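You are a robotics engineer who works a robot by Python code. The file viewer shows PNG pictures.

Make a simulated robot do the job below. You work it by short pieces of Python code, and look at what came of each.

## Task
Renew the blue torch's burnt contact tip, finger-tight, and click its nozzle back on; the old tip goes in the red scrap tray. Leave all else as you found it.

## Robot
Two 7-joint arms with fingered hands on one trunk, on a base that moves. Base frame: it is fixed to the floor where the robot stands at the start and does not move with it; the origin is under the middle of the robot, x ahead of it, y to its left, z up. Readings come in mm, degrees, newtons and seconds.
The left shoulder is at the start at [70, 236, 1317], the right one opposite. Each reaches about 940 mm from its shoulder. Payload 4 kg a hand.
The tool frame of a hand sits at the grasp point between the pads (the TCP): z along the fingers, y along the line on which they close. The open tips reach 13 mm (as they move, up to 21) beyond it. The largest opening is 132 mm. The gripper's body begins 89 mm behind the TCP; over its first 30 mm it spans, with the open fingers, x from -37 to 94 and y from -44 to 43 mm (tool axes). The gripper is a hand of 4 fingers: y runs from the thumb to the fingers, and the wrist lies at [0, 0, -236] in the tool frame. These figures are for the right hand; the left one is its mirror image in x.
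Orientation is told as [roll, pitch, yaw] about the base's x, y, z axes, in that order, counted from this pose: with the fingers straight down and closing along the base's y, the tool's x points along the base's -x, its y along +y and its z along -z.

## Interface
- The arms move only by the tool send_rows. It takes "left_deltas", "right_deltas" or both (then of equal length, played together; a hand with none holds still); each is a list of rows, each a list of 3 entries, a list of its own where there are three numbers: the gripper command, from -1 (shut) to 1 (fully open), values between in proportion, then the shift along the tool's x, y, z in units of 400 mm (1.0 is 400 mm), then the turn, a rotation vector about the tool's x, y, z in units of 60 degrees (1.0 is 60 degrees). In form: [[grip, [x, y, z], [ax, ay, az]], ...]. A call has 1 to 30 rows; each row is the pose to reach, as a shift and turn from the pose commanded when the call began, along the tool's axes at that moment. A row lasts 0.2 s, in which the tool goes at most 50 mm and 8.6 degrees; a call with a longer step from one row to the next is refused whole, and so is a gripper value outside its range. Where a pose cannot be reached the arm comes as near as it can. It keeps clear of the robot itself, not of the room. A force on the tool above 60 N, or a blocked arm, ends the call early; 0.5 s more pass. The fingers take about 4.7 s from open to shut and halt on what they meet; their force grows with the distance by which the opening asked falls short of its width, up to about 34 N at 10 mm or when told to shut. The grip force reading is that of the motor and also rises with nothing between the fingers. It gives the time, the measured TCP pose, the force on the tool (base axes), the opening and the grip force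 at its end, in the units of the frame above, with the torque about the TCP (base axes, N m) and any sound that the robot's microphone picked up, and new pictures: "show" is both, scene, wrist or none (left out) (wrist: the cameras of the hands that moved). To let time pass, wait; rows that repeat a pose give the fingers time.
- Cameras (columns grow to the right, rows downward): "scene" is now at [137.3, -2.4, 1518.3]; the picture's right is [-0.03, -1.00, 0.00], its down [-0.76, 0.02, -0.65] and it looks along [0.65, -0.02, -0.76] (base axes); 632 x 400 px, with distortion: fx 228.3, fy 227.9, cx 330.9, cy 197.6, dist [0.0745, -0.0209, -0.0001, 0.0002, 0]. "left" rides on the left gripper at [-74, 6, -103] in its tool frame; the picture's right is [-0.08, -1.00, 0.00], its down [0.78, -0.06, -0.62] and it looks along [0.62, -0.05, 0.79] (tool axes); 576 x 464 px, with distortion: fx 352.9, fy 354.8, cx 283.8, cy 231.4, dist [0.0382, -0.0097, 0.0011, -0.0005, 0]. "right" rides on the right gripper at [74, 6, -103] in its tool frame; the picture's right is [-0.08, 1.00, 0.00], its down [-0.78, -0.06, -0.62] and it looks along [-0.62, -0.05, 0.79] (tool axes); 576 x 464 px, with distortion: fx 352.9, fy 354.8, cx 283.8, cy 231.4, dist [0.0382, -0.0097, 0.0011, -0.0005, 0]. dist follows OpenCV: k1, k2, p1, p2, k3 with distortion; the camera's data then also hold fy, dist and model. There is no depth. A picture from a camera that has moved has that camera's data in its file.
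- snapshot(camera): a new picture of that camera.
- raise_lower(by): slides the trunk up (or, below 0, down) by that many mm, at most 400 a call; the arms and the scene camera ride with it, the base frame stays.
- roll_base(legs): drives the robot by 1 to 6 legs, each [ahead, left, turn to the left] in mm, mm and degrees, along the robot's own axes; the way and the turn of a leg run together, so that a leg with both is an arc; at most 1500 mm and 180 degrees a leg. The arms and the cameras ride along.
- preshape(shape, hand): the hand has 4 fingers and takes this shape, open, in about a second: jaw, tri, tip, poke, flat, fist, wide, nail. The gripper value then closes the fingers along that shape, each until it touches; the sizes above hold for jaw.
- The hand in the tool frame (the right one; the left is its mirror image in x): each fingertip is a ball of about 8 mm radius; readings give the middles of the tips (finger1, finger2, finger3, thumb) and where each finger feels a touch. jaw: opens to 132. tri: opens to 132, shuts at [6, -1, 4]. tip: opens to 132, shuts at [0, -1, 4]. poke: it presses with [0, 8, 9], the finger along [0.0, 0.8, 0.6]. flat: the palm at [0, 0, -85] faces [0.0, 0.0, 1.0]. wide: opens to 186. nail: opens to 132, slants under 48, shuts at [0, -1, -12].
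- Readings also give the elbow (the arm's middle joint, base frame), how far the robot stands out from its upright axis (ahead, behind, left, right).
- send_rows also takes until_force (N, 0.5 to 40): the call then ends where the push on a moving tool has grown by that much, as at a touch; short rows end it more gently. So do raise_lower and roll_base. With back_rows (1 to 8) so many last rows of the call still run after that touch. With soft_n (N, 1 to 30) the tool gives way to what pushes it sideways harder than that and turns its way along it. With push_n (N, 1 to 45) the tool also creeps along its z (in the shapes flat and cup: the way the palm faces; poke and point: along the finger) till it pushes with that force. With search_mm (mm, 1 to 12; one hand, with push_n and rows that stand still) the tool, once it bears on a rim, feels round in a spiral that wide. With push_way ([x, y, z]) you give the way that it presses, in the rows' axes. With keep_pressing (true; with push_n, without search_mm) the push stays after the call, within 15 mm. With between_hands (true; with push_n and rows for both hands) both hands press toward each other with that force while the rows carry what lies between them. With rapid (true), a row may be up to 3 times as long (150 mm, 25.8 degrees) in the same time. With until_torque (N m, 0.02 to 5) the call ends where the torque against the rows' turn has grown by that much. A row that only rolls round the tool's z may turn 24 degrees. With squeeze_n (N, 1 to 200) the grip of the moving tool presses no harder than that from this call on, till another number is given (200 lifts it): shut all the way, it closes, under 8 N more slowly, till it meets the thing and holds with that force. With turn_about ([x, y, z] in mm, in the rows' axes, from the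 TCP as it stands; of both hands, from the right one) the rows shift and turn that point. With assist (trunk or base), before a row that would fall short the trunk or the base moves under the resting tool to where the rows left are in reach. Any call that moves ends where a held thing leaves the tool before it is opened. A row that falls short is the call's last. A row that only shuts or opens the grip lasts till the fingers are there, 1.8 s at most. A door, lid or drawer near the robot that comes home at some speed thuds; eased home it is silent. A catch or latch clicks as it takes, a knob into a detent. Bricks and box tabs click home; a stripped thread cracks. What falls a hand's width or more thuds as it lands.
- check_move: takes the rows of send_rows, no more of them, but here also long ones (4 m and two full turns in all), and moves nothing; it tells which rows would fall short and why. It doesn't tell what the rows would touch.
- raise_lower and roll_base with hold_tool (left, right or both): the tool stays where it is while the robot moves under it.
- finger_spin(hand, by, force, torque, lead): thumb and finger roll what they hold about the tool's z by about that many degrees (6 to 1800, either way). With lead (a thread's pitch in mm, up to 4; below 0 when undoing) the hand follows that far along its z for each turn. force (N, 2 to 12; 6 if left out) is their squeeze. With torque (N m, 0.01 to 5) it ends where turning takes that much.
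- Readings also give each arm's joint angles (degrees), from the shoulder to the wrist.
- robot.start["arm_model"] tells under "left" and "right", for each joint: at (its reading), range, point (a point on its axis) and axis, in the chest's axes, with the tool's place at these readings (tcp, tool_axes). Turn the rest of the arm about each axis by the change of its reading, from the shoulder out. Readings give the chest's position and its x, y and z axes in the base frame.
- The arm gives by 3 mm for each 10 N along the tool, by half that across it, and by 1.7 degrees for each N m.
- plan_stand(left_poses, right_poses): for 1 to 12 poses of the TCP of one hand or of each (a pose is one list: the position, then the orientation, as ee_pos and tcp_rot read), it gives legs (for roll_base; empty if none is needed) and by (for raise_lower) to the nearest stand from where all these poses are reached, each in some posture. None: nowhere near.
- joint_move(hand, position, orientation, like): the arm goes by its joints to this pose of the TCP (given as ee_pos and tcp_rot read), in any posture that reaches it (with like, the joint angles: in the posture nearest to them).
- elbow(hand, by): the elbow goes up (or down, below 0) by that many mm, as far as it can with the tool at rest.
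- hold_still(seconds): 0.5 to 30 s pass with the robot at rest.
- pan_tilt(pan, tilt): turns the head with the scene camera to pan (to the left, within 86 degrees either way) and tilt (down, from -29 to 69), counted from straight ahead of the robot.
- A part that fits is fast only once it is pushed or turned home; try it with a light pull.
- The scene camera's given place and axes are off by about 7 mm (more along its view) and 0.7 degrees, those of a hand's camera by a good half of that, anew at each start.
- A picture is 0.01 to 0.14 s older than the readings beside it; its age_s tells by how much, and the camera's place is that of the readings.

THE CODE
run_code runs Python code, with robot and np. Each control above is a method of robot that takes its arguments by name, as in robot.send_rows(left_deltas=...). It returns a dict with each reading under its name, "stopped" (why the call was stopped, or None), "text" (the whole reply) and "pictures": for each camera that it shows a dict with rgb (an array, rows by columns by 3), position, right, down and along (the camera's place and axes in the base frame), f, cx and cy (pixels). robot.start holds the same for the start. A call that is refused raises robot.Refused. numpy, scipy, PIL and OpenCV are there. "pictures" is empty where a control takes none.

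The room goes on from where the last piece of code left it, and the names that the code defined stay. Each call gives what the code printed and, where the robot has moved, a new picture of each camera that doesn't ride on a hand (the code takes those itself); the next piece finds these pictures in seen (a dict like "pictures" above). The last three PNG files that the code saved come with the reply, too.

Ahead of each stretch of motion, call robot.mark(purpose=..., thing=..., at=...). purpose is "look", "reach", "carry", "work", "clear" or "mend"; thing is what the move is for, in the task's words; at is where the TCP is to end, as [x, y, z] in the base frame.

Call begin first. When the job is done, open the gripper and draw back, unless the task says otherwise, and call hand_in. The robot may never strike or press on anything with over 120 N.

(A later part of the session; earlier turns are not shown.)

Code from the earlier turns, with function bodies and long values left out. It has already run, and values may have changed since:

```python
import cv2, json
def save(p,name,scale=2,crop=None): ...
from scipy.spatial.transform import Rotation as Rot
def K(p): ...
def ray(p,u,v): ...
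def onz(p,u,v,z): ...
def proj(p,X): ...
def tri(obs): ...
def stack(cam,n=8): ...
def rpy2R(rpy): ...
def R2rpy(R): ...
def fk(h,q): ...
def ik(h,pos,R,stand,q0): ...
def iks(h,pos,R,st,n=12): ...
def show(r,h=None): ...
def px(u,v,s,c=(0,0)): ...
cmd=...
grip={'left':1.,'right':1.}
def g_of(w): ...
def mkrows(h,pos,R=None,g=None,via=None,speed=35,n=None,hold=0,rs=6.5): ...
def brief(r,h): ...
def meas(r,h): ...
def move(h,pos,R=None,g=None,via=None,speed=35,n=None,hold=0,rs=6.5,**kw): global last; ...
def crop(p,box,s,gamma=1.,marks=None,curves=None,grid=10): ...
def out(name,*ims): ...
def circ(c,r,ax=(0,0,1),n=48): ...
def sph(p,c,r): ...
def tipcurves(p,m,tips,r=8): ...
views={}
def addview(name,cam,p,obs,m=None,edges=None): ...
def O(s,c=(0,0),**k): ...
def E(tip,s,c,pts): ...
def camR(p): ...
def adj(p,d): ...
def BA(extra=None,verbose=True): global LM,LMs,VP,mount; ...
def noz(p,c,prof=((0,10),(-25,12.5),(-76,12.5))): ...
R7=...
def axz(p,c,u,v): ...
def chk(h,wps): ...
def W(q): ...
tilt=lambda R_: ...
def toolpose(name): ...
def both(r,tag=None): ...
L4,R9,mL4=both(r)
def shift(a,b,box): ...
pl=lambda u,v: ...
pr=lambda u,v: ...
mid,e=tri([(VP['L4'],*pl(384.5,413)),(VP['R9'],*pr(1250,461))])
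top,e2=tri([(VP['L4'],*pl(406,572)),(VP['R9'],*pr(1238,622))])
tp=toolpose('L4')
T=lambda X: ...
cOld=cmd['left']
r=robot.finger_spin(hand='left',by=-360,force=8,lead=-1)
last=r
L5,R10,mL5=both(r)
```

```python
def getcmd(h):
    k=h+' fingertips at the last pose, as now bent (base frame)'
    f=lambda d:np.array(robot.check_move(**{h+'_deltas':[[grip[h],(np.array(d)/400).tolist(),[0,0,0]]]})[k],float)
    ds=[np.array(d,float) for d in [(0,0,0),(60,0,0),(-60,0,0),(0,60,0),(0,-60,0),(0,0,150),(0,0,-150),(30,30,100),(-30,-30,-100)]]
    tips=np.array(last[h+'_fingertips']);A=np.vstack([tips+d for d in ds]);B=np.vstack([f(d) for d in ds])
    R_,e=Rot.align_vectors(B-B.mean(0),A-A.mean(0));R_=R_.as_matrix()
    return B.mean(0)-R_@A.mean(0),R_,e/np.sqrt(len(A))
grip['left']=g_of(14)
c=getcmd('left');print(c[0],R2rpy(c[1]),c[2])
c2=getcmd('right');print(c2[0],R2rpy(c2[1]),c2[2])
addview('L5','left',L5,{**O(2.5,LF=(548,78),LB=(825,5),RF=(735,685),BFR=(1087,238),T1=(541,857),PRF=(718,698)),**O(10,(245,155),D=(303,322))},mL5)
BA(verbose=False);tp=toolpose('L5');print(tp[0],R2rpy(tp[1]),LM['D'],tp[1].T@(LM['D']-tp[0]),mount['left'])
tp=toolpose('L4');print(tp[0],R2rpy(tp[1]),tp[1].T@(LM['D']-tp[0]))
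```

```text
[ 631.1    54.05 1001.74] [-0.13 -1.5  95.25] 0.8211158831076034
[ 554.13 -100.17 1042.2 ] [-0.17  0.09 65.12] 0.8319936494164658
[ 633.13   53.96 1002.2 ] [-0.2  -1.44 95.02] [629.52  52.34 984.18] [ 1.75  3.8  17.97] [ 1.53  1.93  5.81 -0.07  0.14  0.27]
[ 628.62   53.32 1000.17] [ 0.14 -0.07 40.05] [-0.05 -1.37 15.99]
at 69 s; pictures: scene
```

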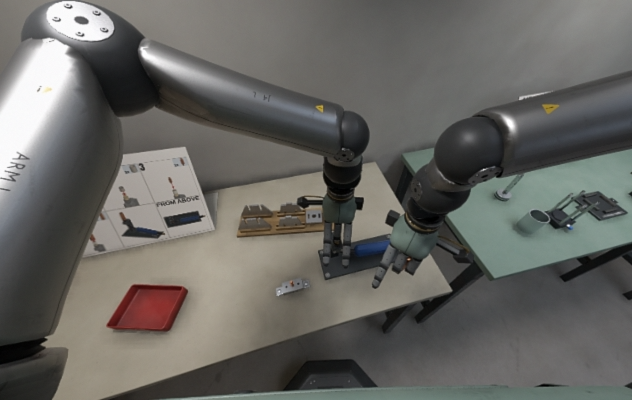

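```python
cmd['left']=(np.array([633.0,53.9,1002.1]),rpy2R([-0.12,-1.42,95.0]))
AX=np.array([629.5,52.4,0])
def at_axis(yaw,z,off=(0,-0.5,0)):
    R_=rpy2R([0,0,yaw]);return AX+[0,0,z]-R_@np.array(off,float),R_
p,R_=at_axis(83,1000.5)
robot.mark(purpose='mend',thing="burnt contact tip",at=p.tolist())
r=move('left',p,R_,g=g_of(14),n=2)
L6,R11,mL6=both(r)
def stroke_rows(h,yaw0,yaw1,z1,g,step=20):
    p0,Rr=cmd[h];n=int(np.ceil(abs(yaw1-yaw0)/step*1.15));rows=[]
    for i in range(1,n+1):
        s=i/n;s=0.7*s+0.3*(3*s*s-2*s**3)
        p,R_=at_axis(yaw0+s*(yaw1-yaw0),p0[2]+s*(z1-p0[2]))
        rows.append([g,(Rr.T@(p-p0)/400).tolist(),[0,0,-s*(yaw1-yaw0)/60]])
    return rows,(p,R_)
print(robot.check_move(left_deltas=stroke_rows('left',83,245,1001,-1)[0])['text'])
print(robot.check_move(left_deltas=stroke_rows('left',83,-55,1001,-1)[0])['text'])
```

```text
t 69.9 stopped None
   ee_pos [627.1, 52.2, 1000.1]
   tcp_rot [-0.1, -0.1, 82.9]
   contact_force [-0.9, 0.3, -0.6]
   moment [0.01, 0.02, 0.04]
   gripper_width 13.9
   grasp_force 0.0
   fingertips [[-23.1, 102.5, -12.4], [0.1, 14.5, 5.1], [22.9, 100.9, -9.6], [0.0, -17.0, 3.5]]
   joint angles [111.7, 3.3, -115.9, 101.8, -61.8, 16.1, -9.7]
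  * right_touch [[16.8, 1.8, 3.3], [1.0, 12.2, 5.0], None, [2.0, -11.1, 3.3]]
  * left joints allow a turn about the tool's z of [180.0, -190.0]
every row is in reach
left fingertips at the last pose, as now bent (base frame): [[712.0, -12.0, 1014.0], [642.0, 46.0, 996.0], [730.0, 30.0, 1011.0], [613.0, 59.0, 997.0]]
every row is in reach
left fingertips at the last pose, as now bent (base frame): [[726.0, 93.0, 1014.0], [641.0, 61.0, 996.0], [698.0, 129.0, 1011.0], [615.0, 43.0, 997.0]]
at 70 s; pictures: scene, a.png
```

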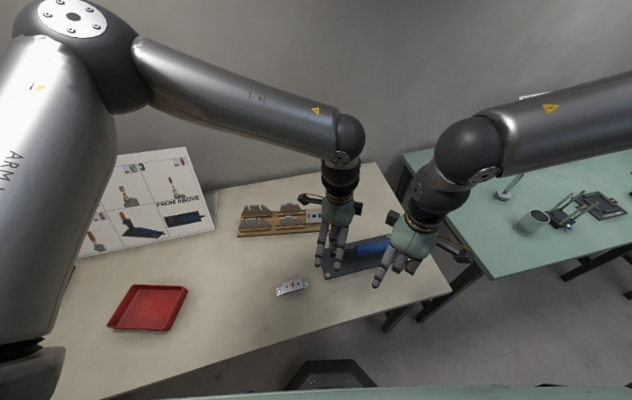

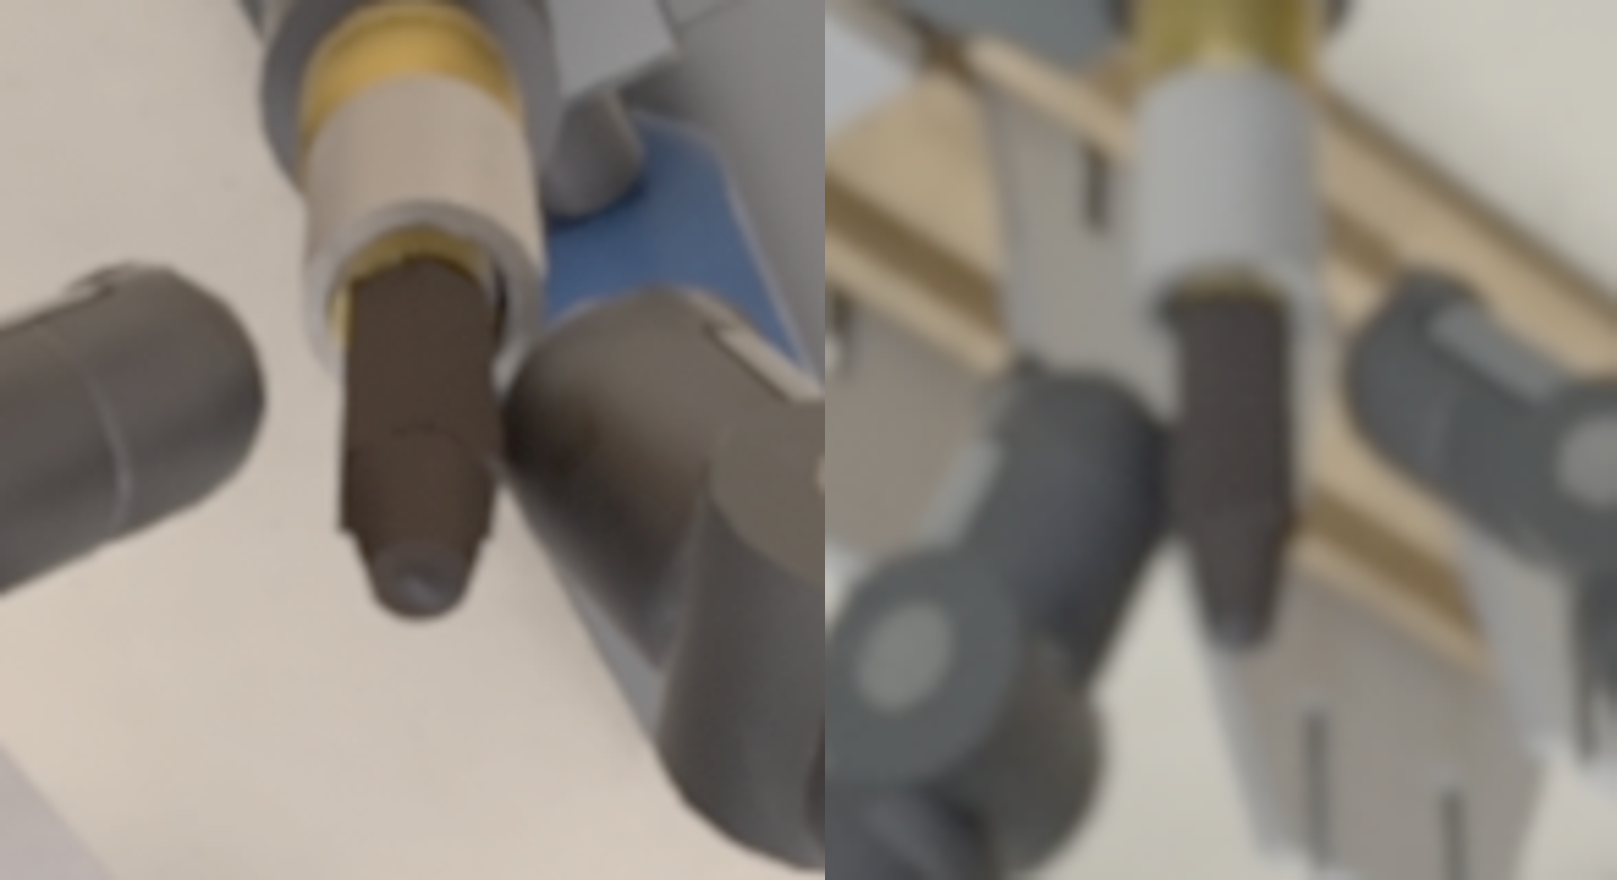

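```python
def intool(Lp,m,uv,z):
    o,d=ray(adj(Lp,mount['left']),*uv);o=m[1].T@(o-m[0]);d=m[1].T@d;return o+d*(z-o[2])/d[2]
d=intool(L6,mL6,pl(425,303),16.1);print(d,intool(L4,mL4,pl(408,299),16.0))
act=LM['D']-mL6[1]@d;print(act)
cmd['left']=(np.array([act[0],act[1],1000.4]),cmd['left'][1])
p,R_=at_axis(83,1000.4)
robot.mark(purpose='work',thing="burnt contact tip",at=p.tolist())
r=move('left',p,R_,g=-1,n=1,hold=2,squeeze_n=34)
L7,R12,mL7=both(r)
```

```text
[ 0.37 -2.5  16.1 ] [-0.04 -1.35 16.  ]
[ 627.06   52.99 1000.27]
t 71.8 stopped None
   ee_pos [628.1, 51.5, 999.3]
   tcp_rot [0.1, -0.1, 83.0]
   contact_force [0.7, 0.5, 1.0]
   moment [0.0, 0.07, 0.03]
   gripper_width 6.0
   grasp_force 33.6
   fingertips [[-22.7, 81.2, 2.9], [-0.6, 8.8, 4.6], [23.1, 81.5, 3.5], [0.2, -10.8, 2.4]]
   joint angles [111.6, 3.1, -116.0, 101.2, -61.9, 16.4, -9.9]
  * left_mean force [0.5, 0.17, 0.16]
  * left_touch [None, [0.0, 5.2, 3.5], None, [-0.2, -4.8, 1.9]]
  * right_mean force [0.01, -0.09, -1.08]
  * right_touch [[17.2, 1.8, 3.5], [1.1, 11.7, 3.4], None, [1.8, -10.5, 3.0]]
  * left joints allow a turn about the tool's z of [180.0, -190.0]
at 72 s; pictures: scene, a.png
```

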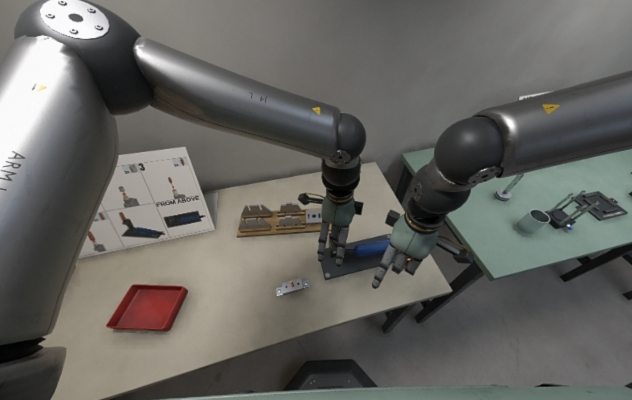

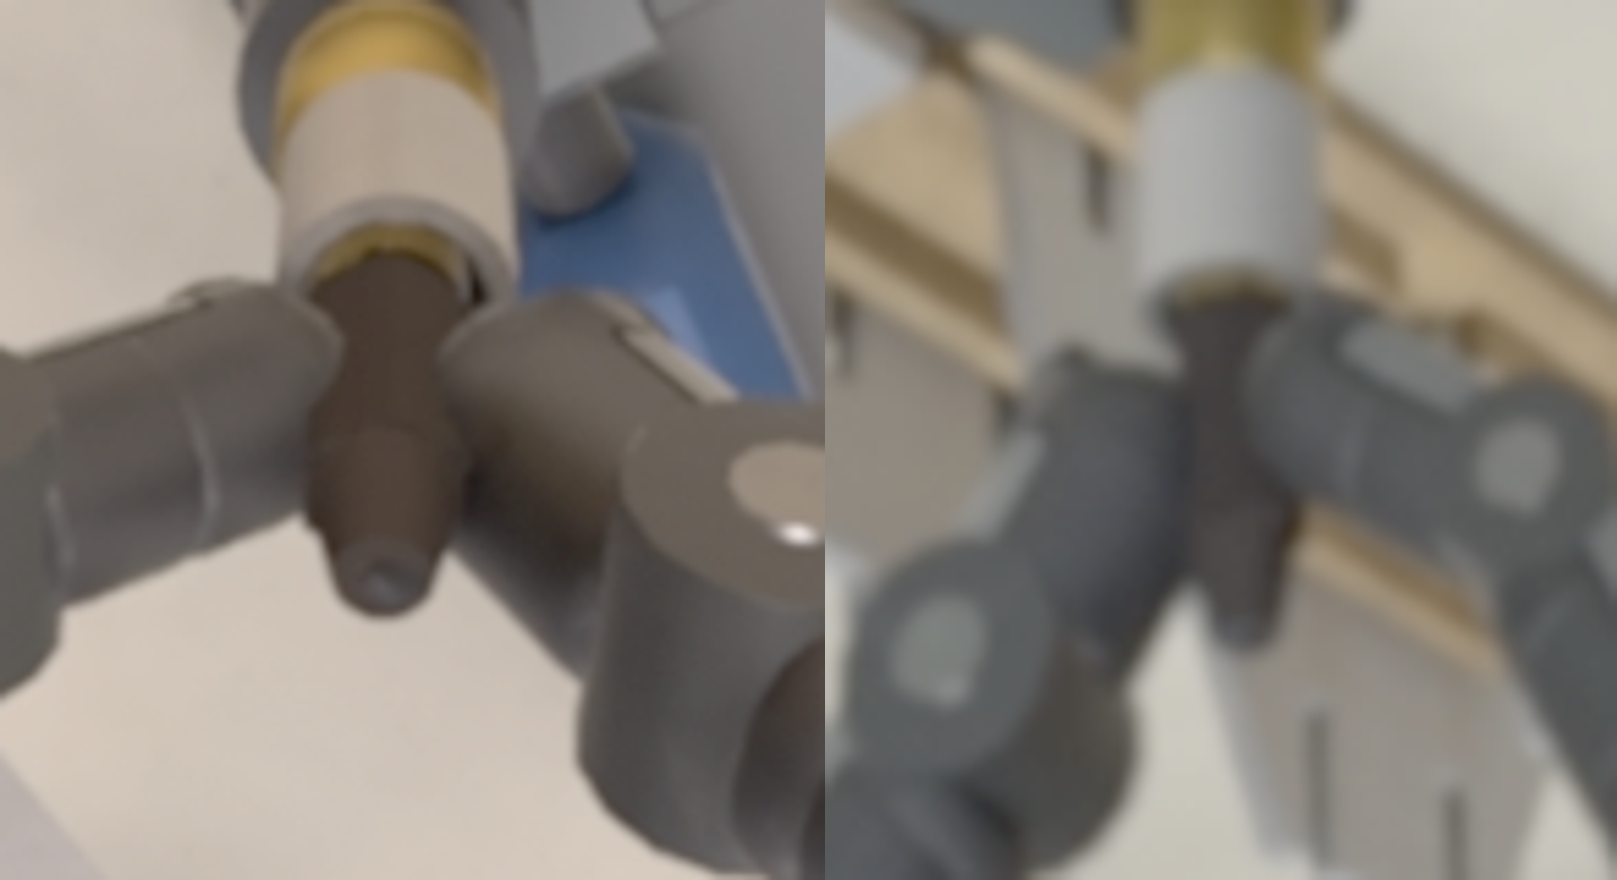

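```python
yawL=83
def stroke(yaw1,z1,g,step=20,hold=0,**kw):
    global yawL,last
    rows,c=stroke_rows('left',yawL,yaw1,z1,g,step);rows+=[rows[-1]]*hold
    r=robot.send_rows(left_deltas=rows,**kw);last=r;grip['left']=g
    if r['stopped']:
        m=meas(r,'left');cmd['left']=m;j=r['left_joint angles'][6]+93;y=r['left_tcp_rot'][2];yawL=y+360*round((j-y)/360)
    else: cmd['left']=c;yawL=yaw1
    brief(r,'left');return r
r=stroke(233,1000.8,-1,step=12)
L8,R13,mL8=both(r)
out('b.png',crop(L7,(250,155,310,250),10,0.35),crop(L8,(250,155,310,250),10,0.35))
```

```text
t 75.2 stopped None
   ee_pos [629.4, 53.3, 999.3]
   tcp_rot [-0.2, -0.2, -127.0]
   contact_force [-2.1, 2.4, -0.6]
   moment [-0.04, -0.05, -0.01]
   gripper_width 6.0
   grasp_force 33.6
   fingertips [[-23.2, 76.9, 4.4], [-0.6, 8.8, 4.6], [22.4, 78.4, 3.8], [-0.3, -11.2, 2.6]]
   joint angles [104.5, 5.8, -107.4, 99.5, -72.0, 11.6, 136.2]
  * left_touch [None, [0.6, 5.8, 3.8], None, [0.5, -5.2, 2.9]]
  * right_touch [[16.7, 2.1, 3.3], [0.6, 11.5, 4.8], None, [2.4, -10.9, 3.4]]
  * left joints allow a turn about the tool's z of [330.0, -40.0]
at 75 s; pictures: scene, a.png, b.png
```

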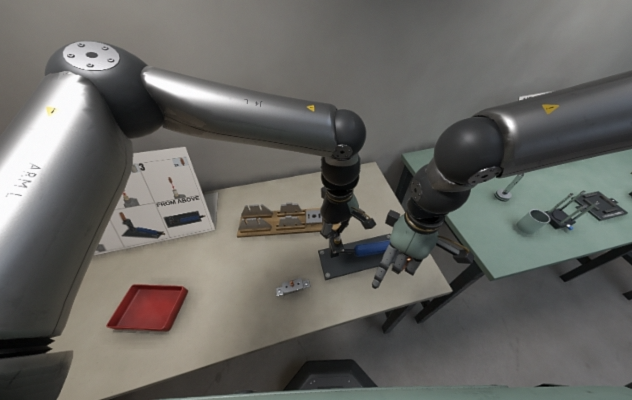

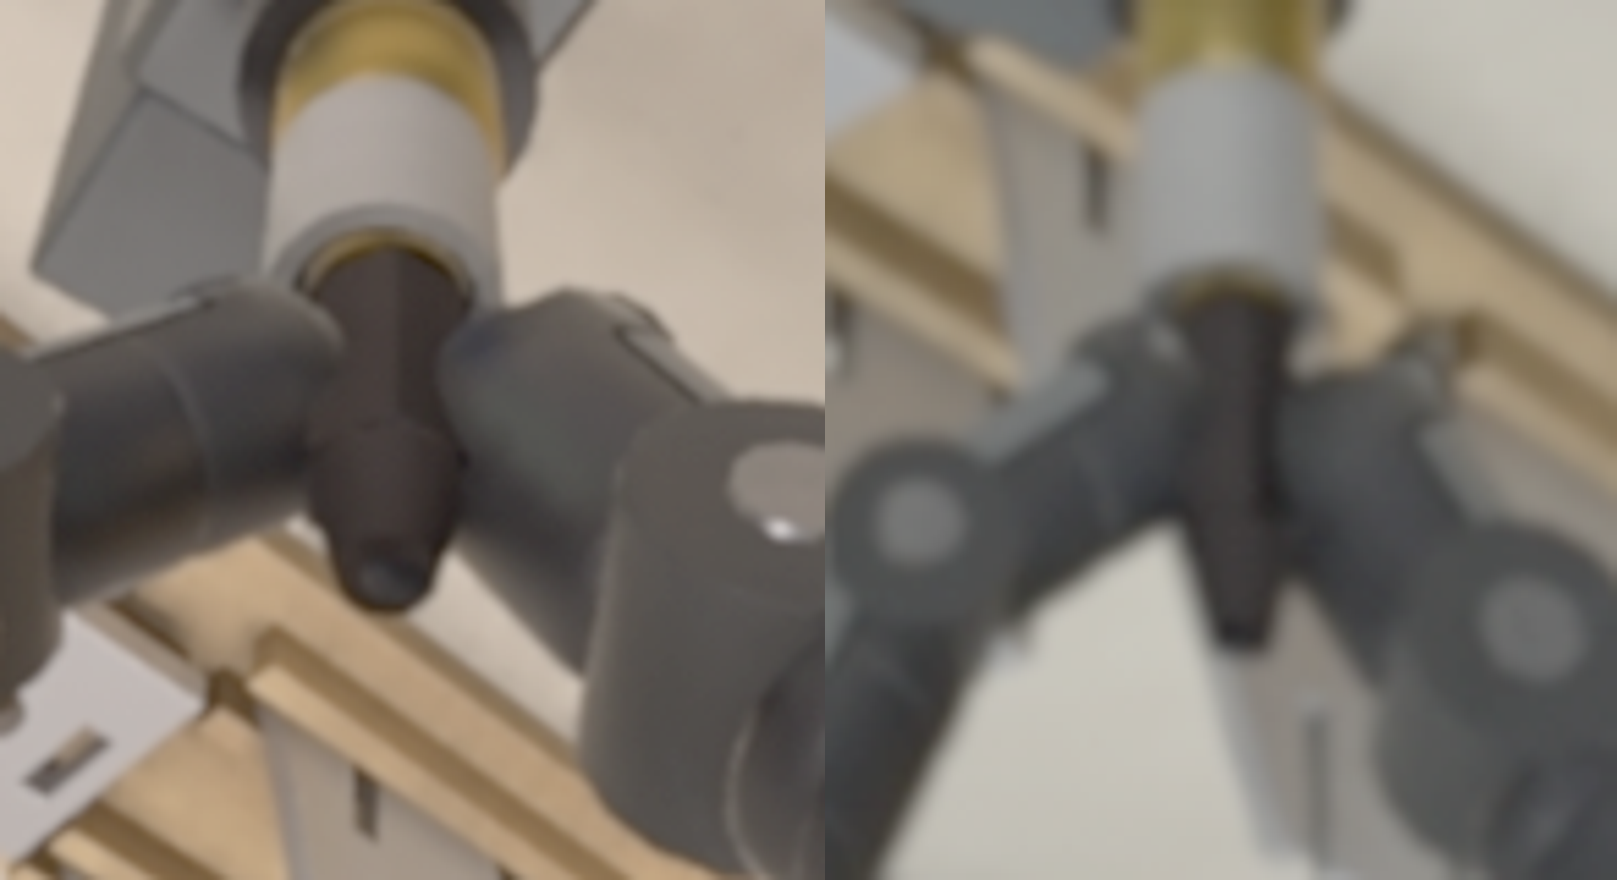

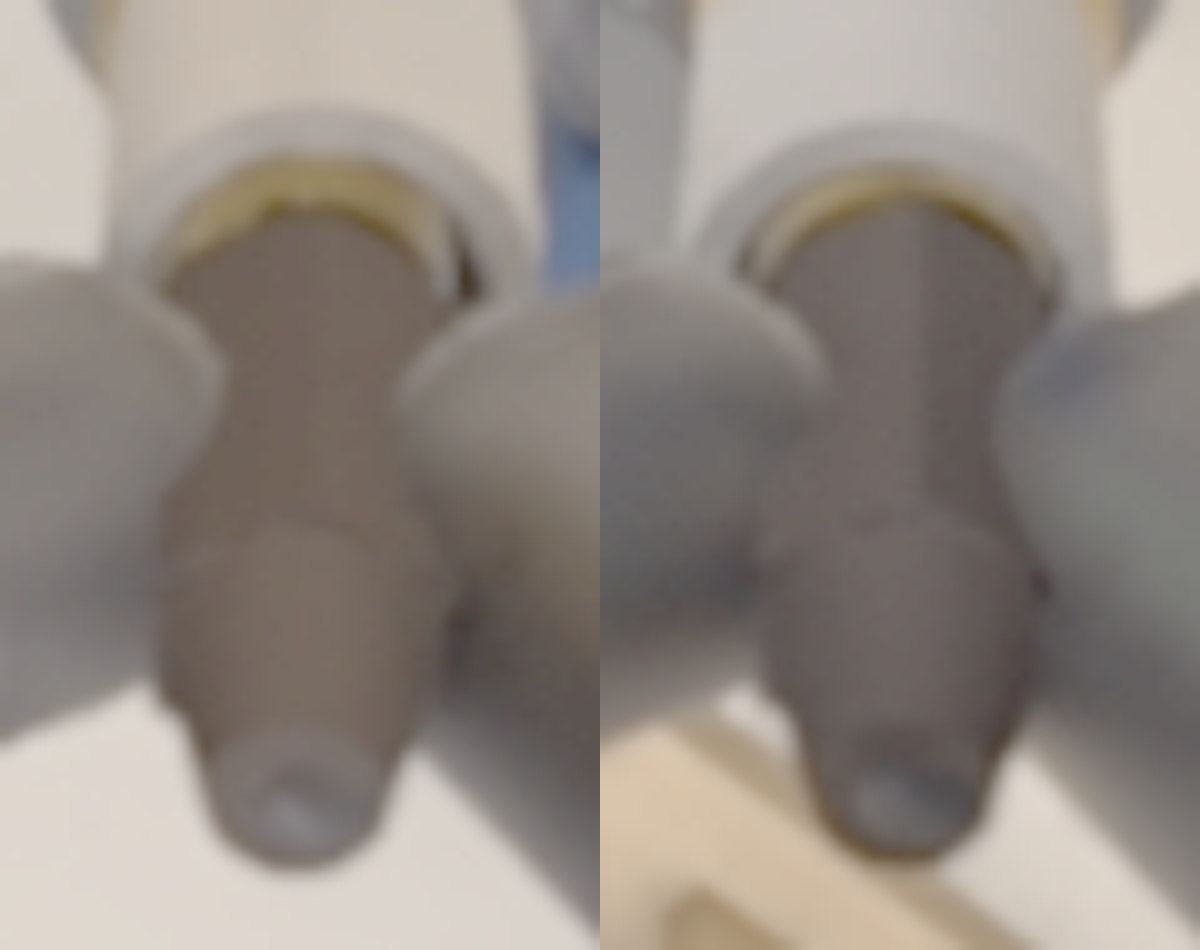

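```python
def gripto(g,hold=0,**kw):
    global last
    r=robot.send_rows(left_deltas=[[g,[0,0,0],[0,0,0]]]*(1+hold),**kw);grip['left']=g;last=r
    print('grip',r['time'],r['stopped'],r['left_gripper_width'],r['left_grasp_force'],r.get('left_touch'),r.get('heard'));return r
def sh(r,h='left'): print(r['time'],r['stopped'],r[h+'_ee_pos'],r[h+'_tcp_rot'],'F',r.get(h+'_mean force',r[h+'_contact_force']),'M',r[h+'_moment'],'w',r[h+'_gripper_width'],r[h+'_grasp_force'],r.get(h+'_touch'),'j7',r[h+'_joint angles'][6],r.get('heard'))
brief0=brief;brief=sh
robot.mark(purpose='work',thing="burnt contact tip",at=(AX+[0,0,1002]).tolist())
gripto(g_of(18))
r=stroke(-67,1001.0,g_of(18),step=23)
assert not r['stopped']
L9,R14,mL9=both(r)
out('b.png',crop(L9,(245,155,315,255),10,0.35))
print(intool(L9,mL9,pl(400,300),16.5))
```

```text
grip 77.4 None 18.0 0.0 None None
80.9 None [630.2, 51.5, 1000.2] [0.1, 0.4, -66.9] F [0.7, -0.1, 0.1] M [-0.01, 0.01, 0.01] w 18.0 0.0 None j7 -149.1 None
[-1.4  -2.07 16.5 ]
at 81 s; pictures: scene, a.png, b.png
```

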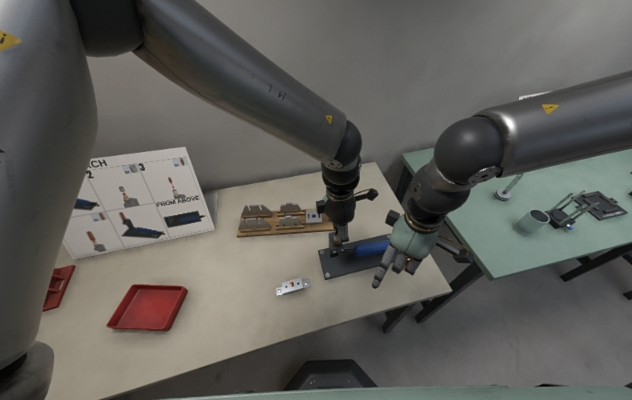

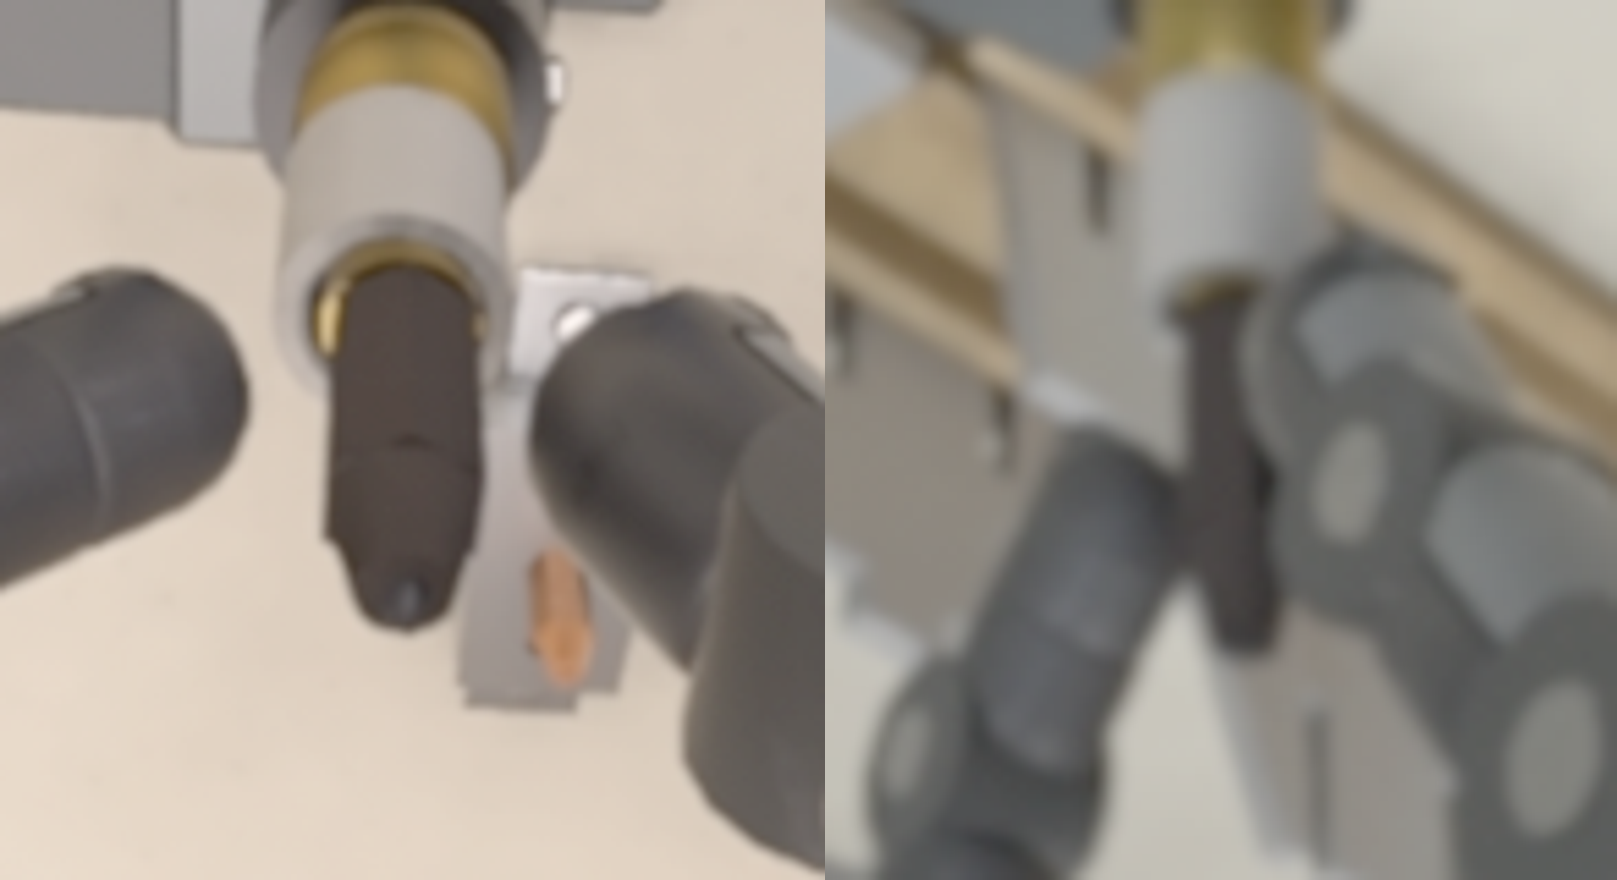

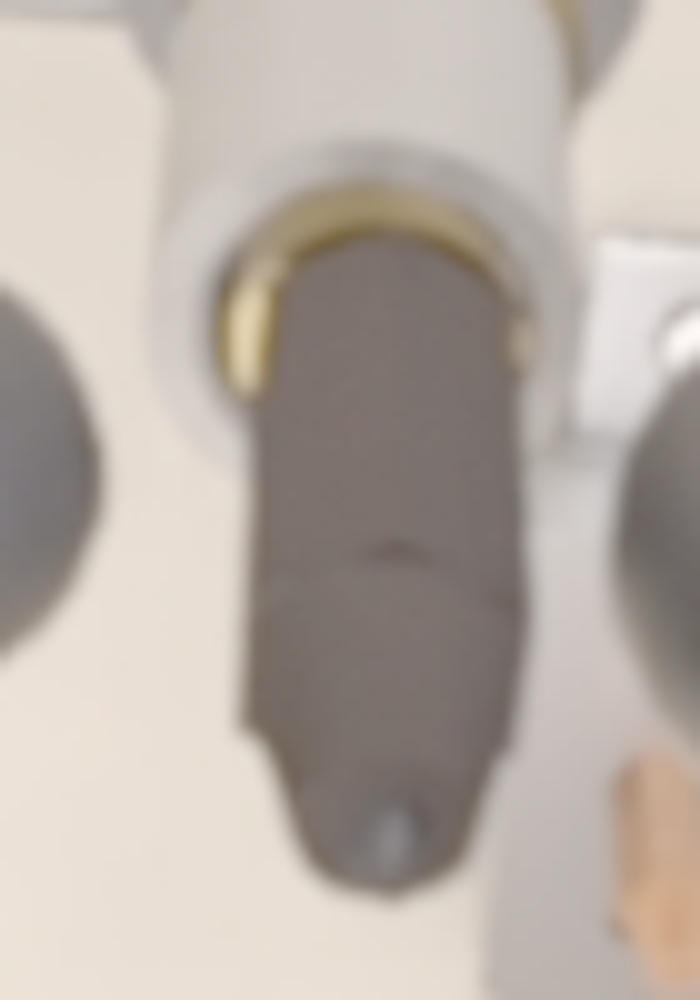

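```python
gripto(-1,squeeze_n=16)
zL=1001.0;turned=150
r=stroke(233,zL+0.85+1.8,-1,step=20,hold=2);zL+=0.85;turned+=300
L10,R15,mL10=both(r)
print('torch',shift(R13,R15,(272,298,310,335)),'top',shift(R13,R15,(286,388,298,399)))
```

```text
grip 82.4 None 5.5 16.1 [None, [0.5, 3.7, 5.1], None, [-0.2, -6.3, 3.0]] None
86.7 None [627.9, 51.0, 1001.8] [0.0, 0.0, -126.8] F [-3.94, -0.26, -3.24] M [-0.02, 0.03, -0.03] w 4.6 16.3 [None, [-0.2, 4.6, 4.1], None, [0.2, -4.8, 3.5]] j7 137.2 None
torch [0.01 0.03] top [0.21 1.  ]
at 87 s; pictures: scene, a.png
```

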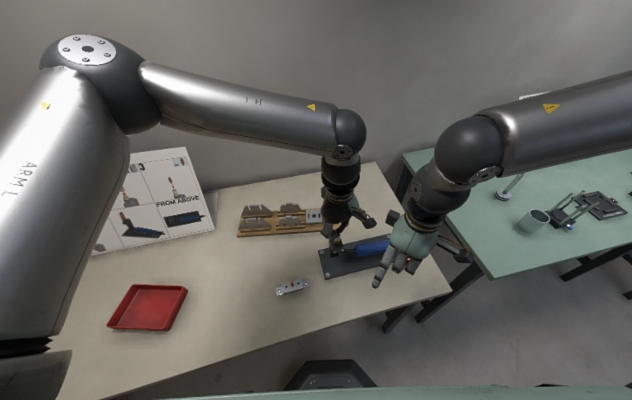

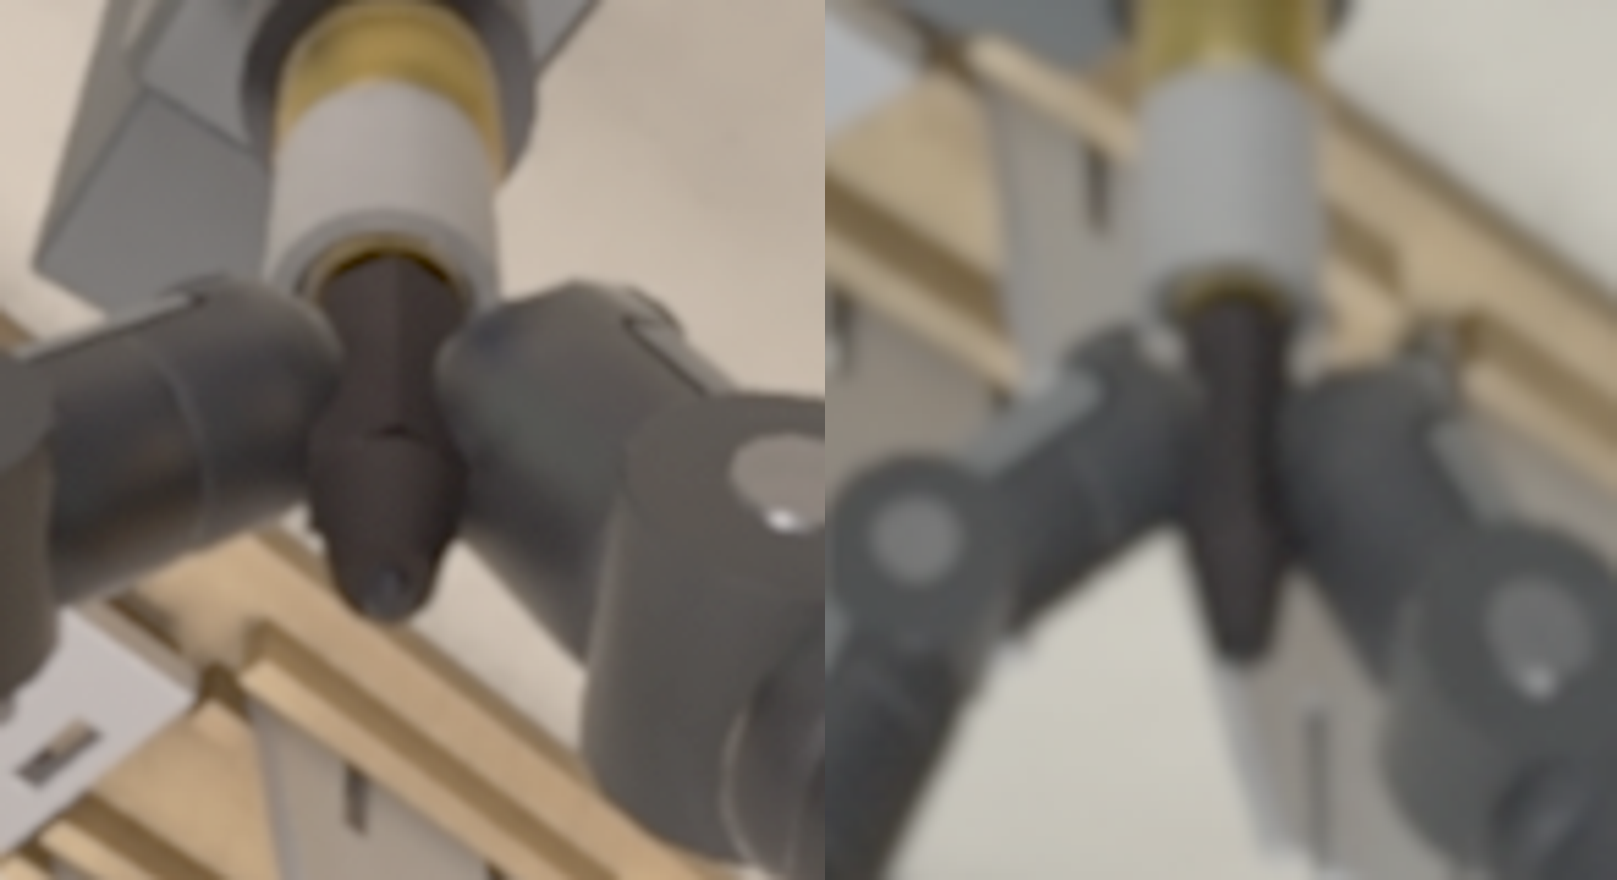

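```python
AX=AX+[-0.5,0.1,0]
prev=R15
def cycle():
    global zL,turned,prev,r,Lc,Rc_,mLc
    robot.mark(purpose='work',thing="burnt contact tip",at=(AX+[0,0,zL+2.8]).tolist())
    gripto(g_of(17))
    r=stroke(-67,zL,g_of(17),step=23);assert not r['stopped']
    gripto(-1,squeeze_n=16)
    r=stroke(233,zL+0.83+2.0,-1,step=22,hold=2);zL+=0.83;turned+=300
    Lc,Rc_,mLc=both(r)
    v0=int(388+(turned-450)/300)
    d=shift(prev,Rc_,(286,v0-2,298,v0+13))-shift(prev,Rc_,(272,298,310,335));prev=Rc_
    print('turned',turned,'rise px',d)
    return r['stopped'] or r['left_mean force'][2]>-1.8 or d[1]>1.8 or d[1]<0.4
for i in range(3):
    if cycle(): break
```

```text
grip 89.1 None 16.4 0.0 None None
92.5 None [628.6, 51.6, 1002.5] [0.1, 0.2, -67.1] F [0.2, 0.6, 0.2] M [0.0, -0.03, 0.01] w 16.4 0.1 None j7 -148.9 None
grip 93.8 None 5.0 15.5 [None, [-0.3, 5.5, 5.5], None, [0.1, -4.7, 2.9]] None
97.5 None [628.0, 51.1, 1002.6] [0.0, -0.2, -126.7] F [-3.39, 0.55, -4.55] M [-0.06, 0.01, 0.0] w 4.8 16.3 [None, [0.1, 5.0, 5.4], None, [0.0, -5.5, 3.7]] j7 137.5 None
turned 750 rise px [0.23 0.94]
grip 99.9 None 16.9 0.0 None None
103.3 None [629.6, 50.9, 1002.7] [0.1, 0.1, -66.9] F [-0.6, 0.5, 0.3] M [0.02, 0.04, -0.01] w 16.8 0.0 None j7 -150.2 None
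grip 104.8 None 5.4 16.0 [None, [-0.3, 4.7, 4.5], None, [-0.2, -5.6, 3.8]] None
108.6 None [629.8, 51.6, 1004.0] [-0.2, 0.2, -126.7] F [-3.81, 2.01, -1.35] M [0.0, 0.03, 0.02] w 4.8 15.9 [None, [0.6, 5.7, 5.3], None, [-0.2, -5.3, 3.4]] j7 136.7 None
turned 1050 rise px [0.24 0.34]
at 109 s; pictures: scene, a.png
```

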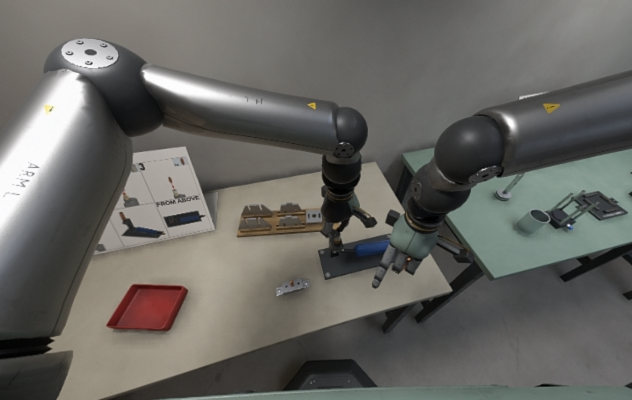

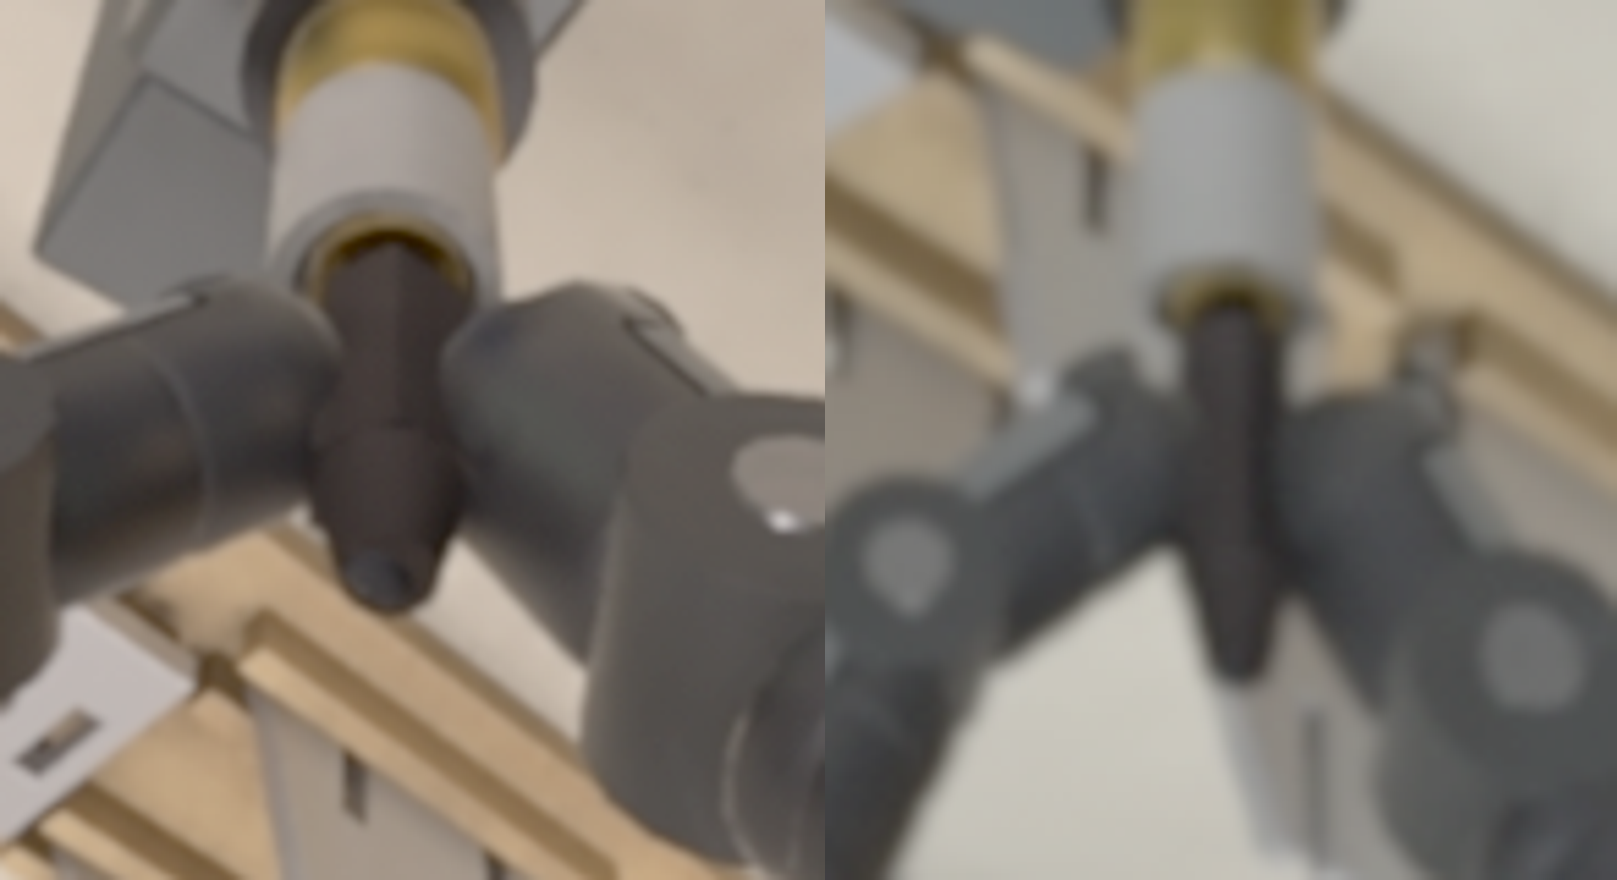

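```python
r=move('left',cmd['left'][0]+[0,0,2],n=1,hold=2)
Lc,Rc_,mLc=both(r)
```

```text
109.5 None [629.8, 51.6, 1004.5] [-0.3, 0.2, -126.7] F [-3.78, -0.28, -5.27] M [0.04, -0.02, -0.01] w 4.7 15.9 [None, [0.0, 4.9, 4.5], None, [-0.7, -4.7, 3.6]] j7 137.6 None
at 110 s; pictures: scene, a.png
```

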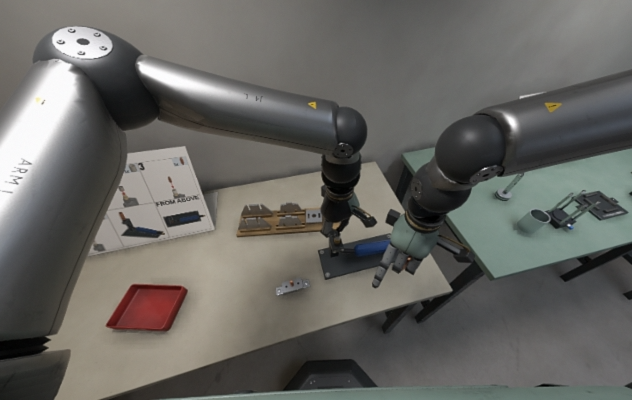

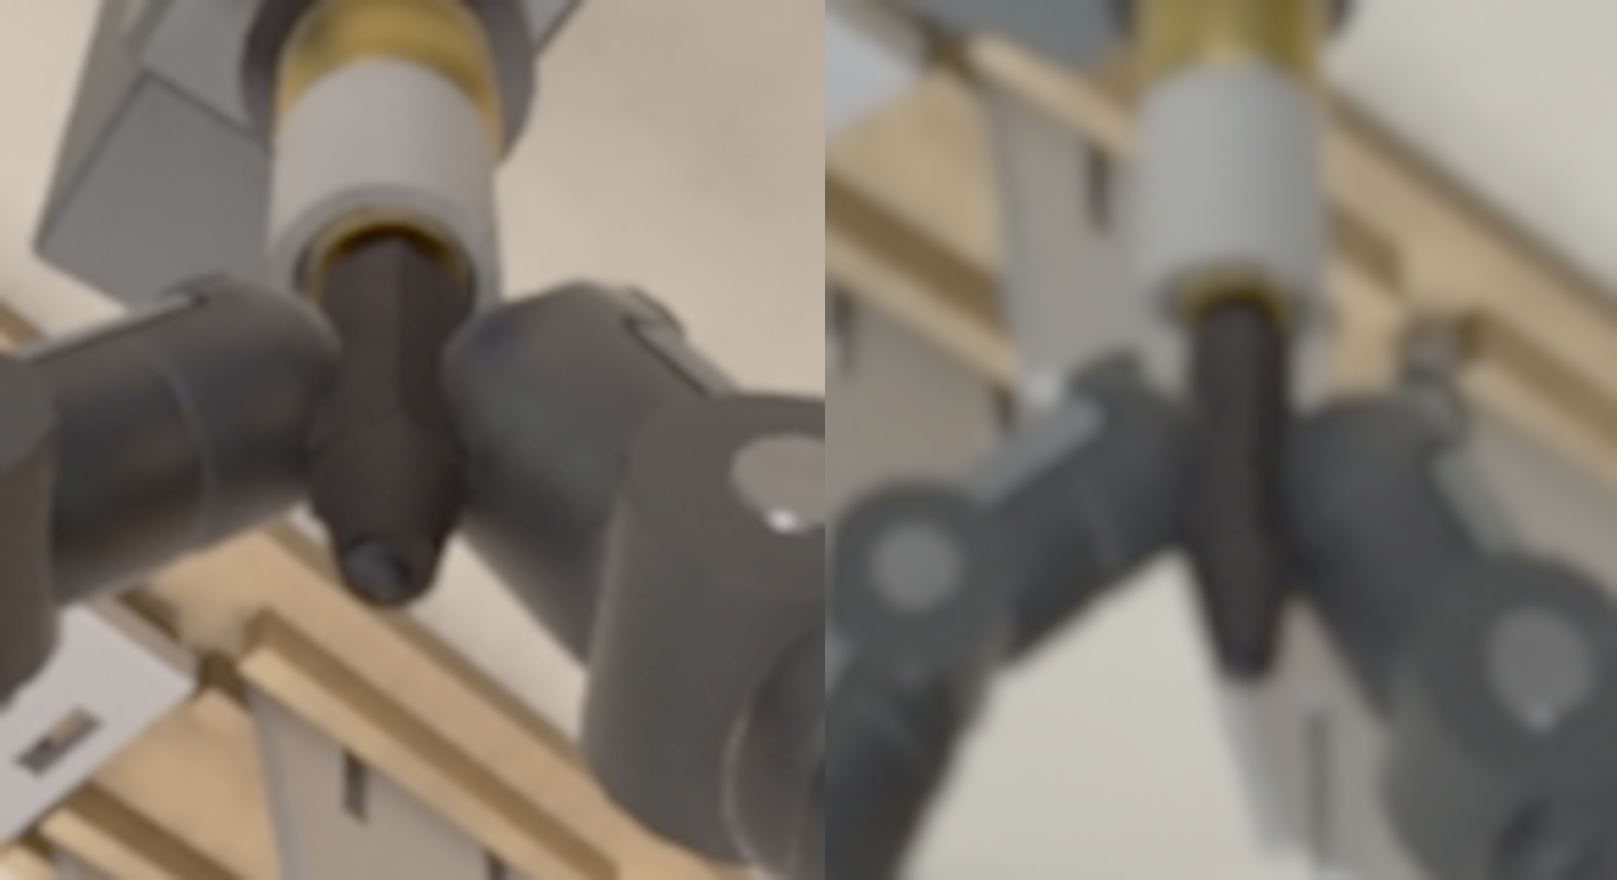

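```python
AX=AX+[-0.3,0,0]
def cycle():
    global zL,turned,r,Lc,Rc_,mLc
    robot.mark(purpose='work',thing="burnt contact tip",at=(AX+[0,0,zL+3.8]).tolist())
    gripto(g_of(17))
    r=stroke(-67,zL,g_of(17),step=23);assert not r['stopped']
    gripto(-1,squeeze_n=16)
    r=stroke(233,zL+0.83+3.0,-1,step=22,hold=2);zL+=0.83;turned+=300
    Lc,Rc_,mLc=both(r);print('turned',turned)
    return r['stopped'] or r['left_mean force'][2]>-2.5
for i in range(3):
    if cycle(): break
```

```text
grip 111.8 None 18.7 0.0 None None
115.3 None [630.5, 51.2, 1003.8] [-0.1, 0.0, -67.2] F [0.2, -0.4, 0.6] M [-0.01, -0.01, 0.03] w 18.7 0.1 None j7 -150.5 None
grip 117.0 None 6.4 16.1 [None, [-0.1, 3.9, 5.1], None, [0.3, -4.6, 3.5]] None
121.0 None [628.4, 51.3, 1005.7] [-0.4, 0.0, -126.5] F [-2.88, 0.1, -5.73] M [-0.02, 0.01, -0.04] w 4.7 15.8 [None, [0.0, 4.2, 4.9], None, [-0.6, -5.4, 3.0]] j7 137.0 None
turned 1350
grip 123.3 None 16.8 0.0 None None
126.9 None [628.5, 51.7, 1005.2] [0.0, 0.0, -67.1] F [0.0, 0.4, -0.3] M [0.01, 0.03, -0.02] w 16.8 0.1 None j7 -149.6 None
grip 128.2 None 4.9 15.8 [None, [0.0, 5.1, 4.8], None, [0.4, -5.0, 2.7]] None
132.3 None [630.2, 52.3, 1007.5] [-0.3, 0.2, -126.9] F [-0.29, -0.02, 0.02] M [-0.01, 0.0, 0.0] w 4.1 15.8 [None, [0.4, 5.0, 4.0], None, [-0.1, -5.2, 4.2]] j7 137.1 None
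turned 1650
at 132 s; pictures: scene, a.png
```

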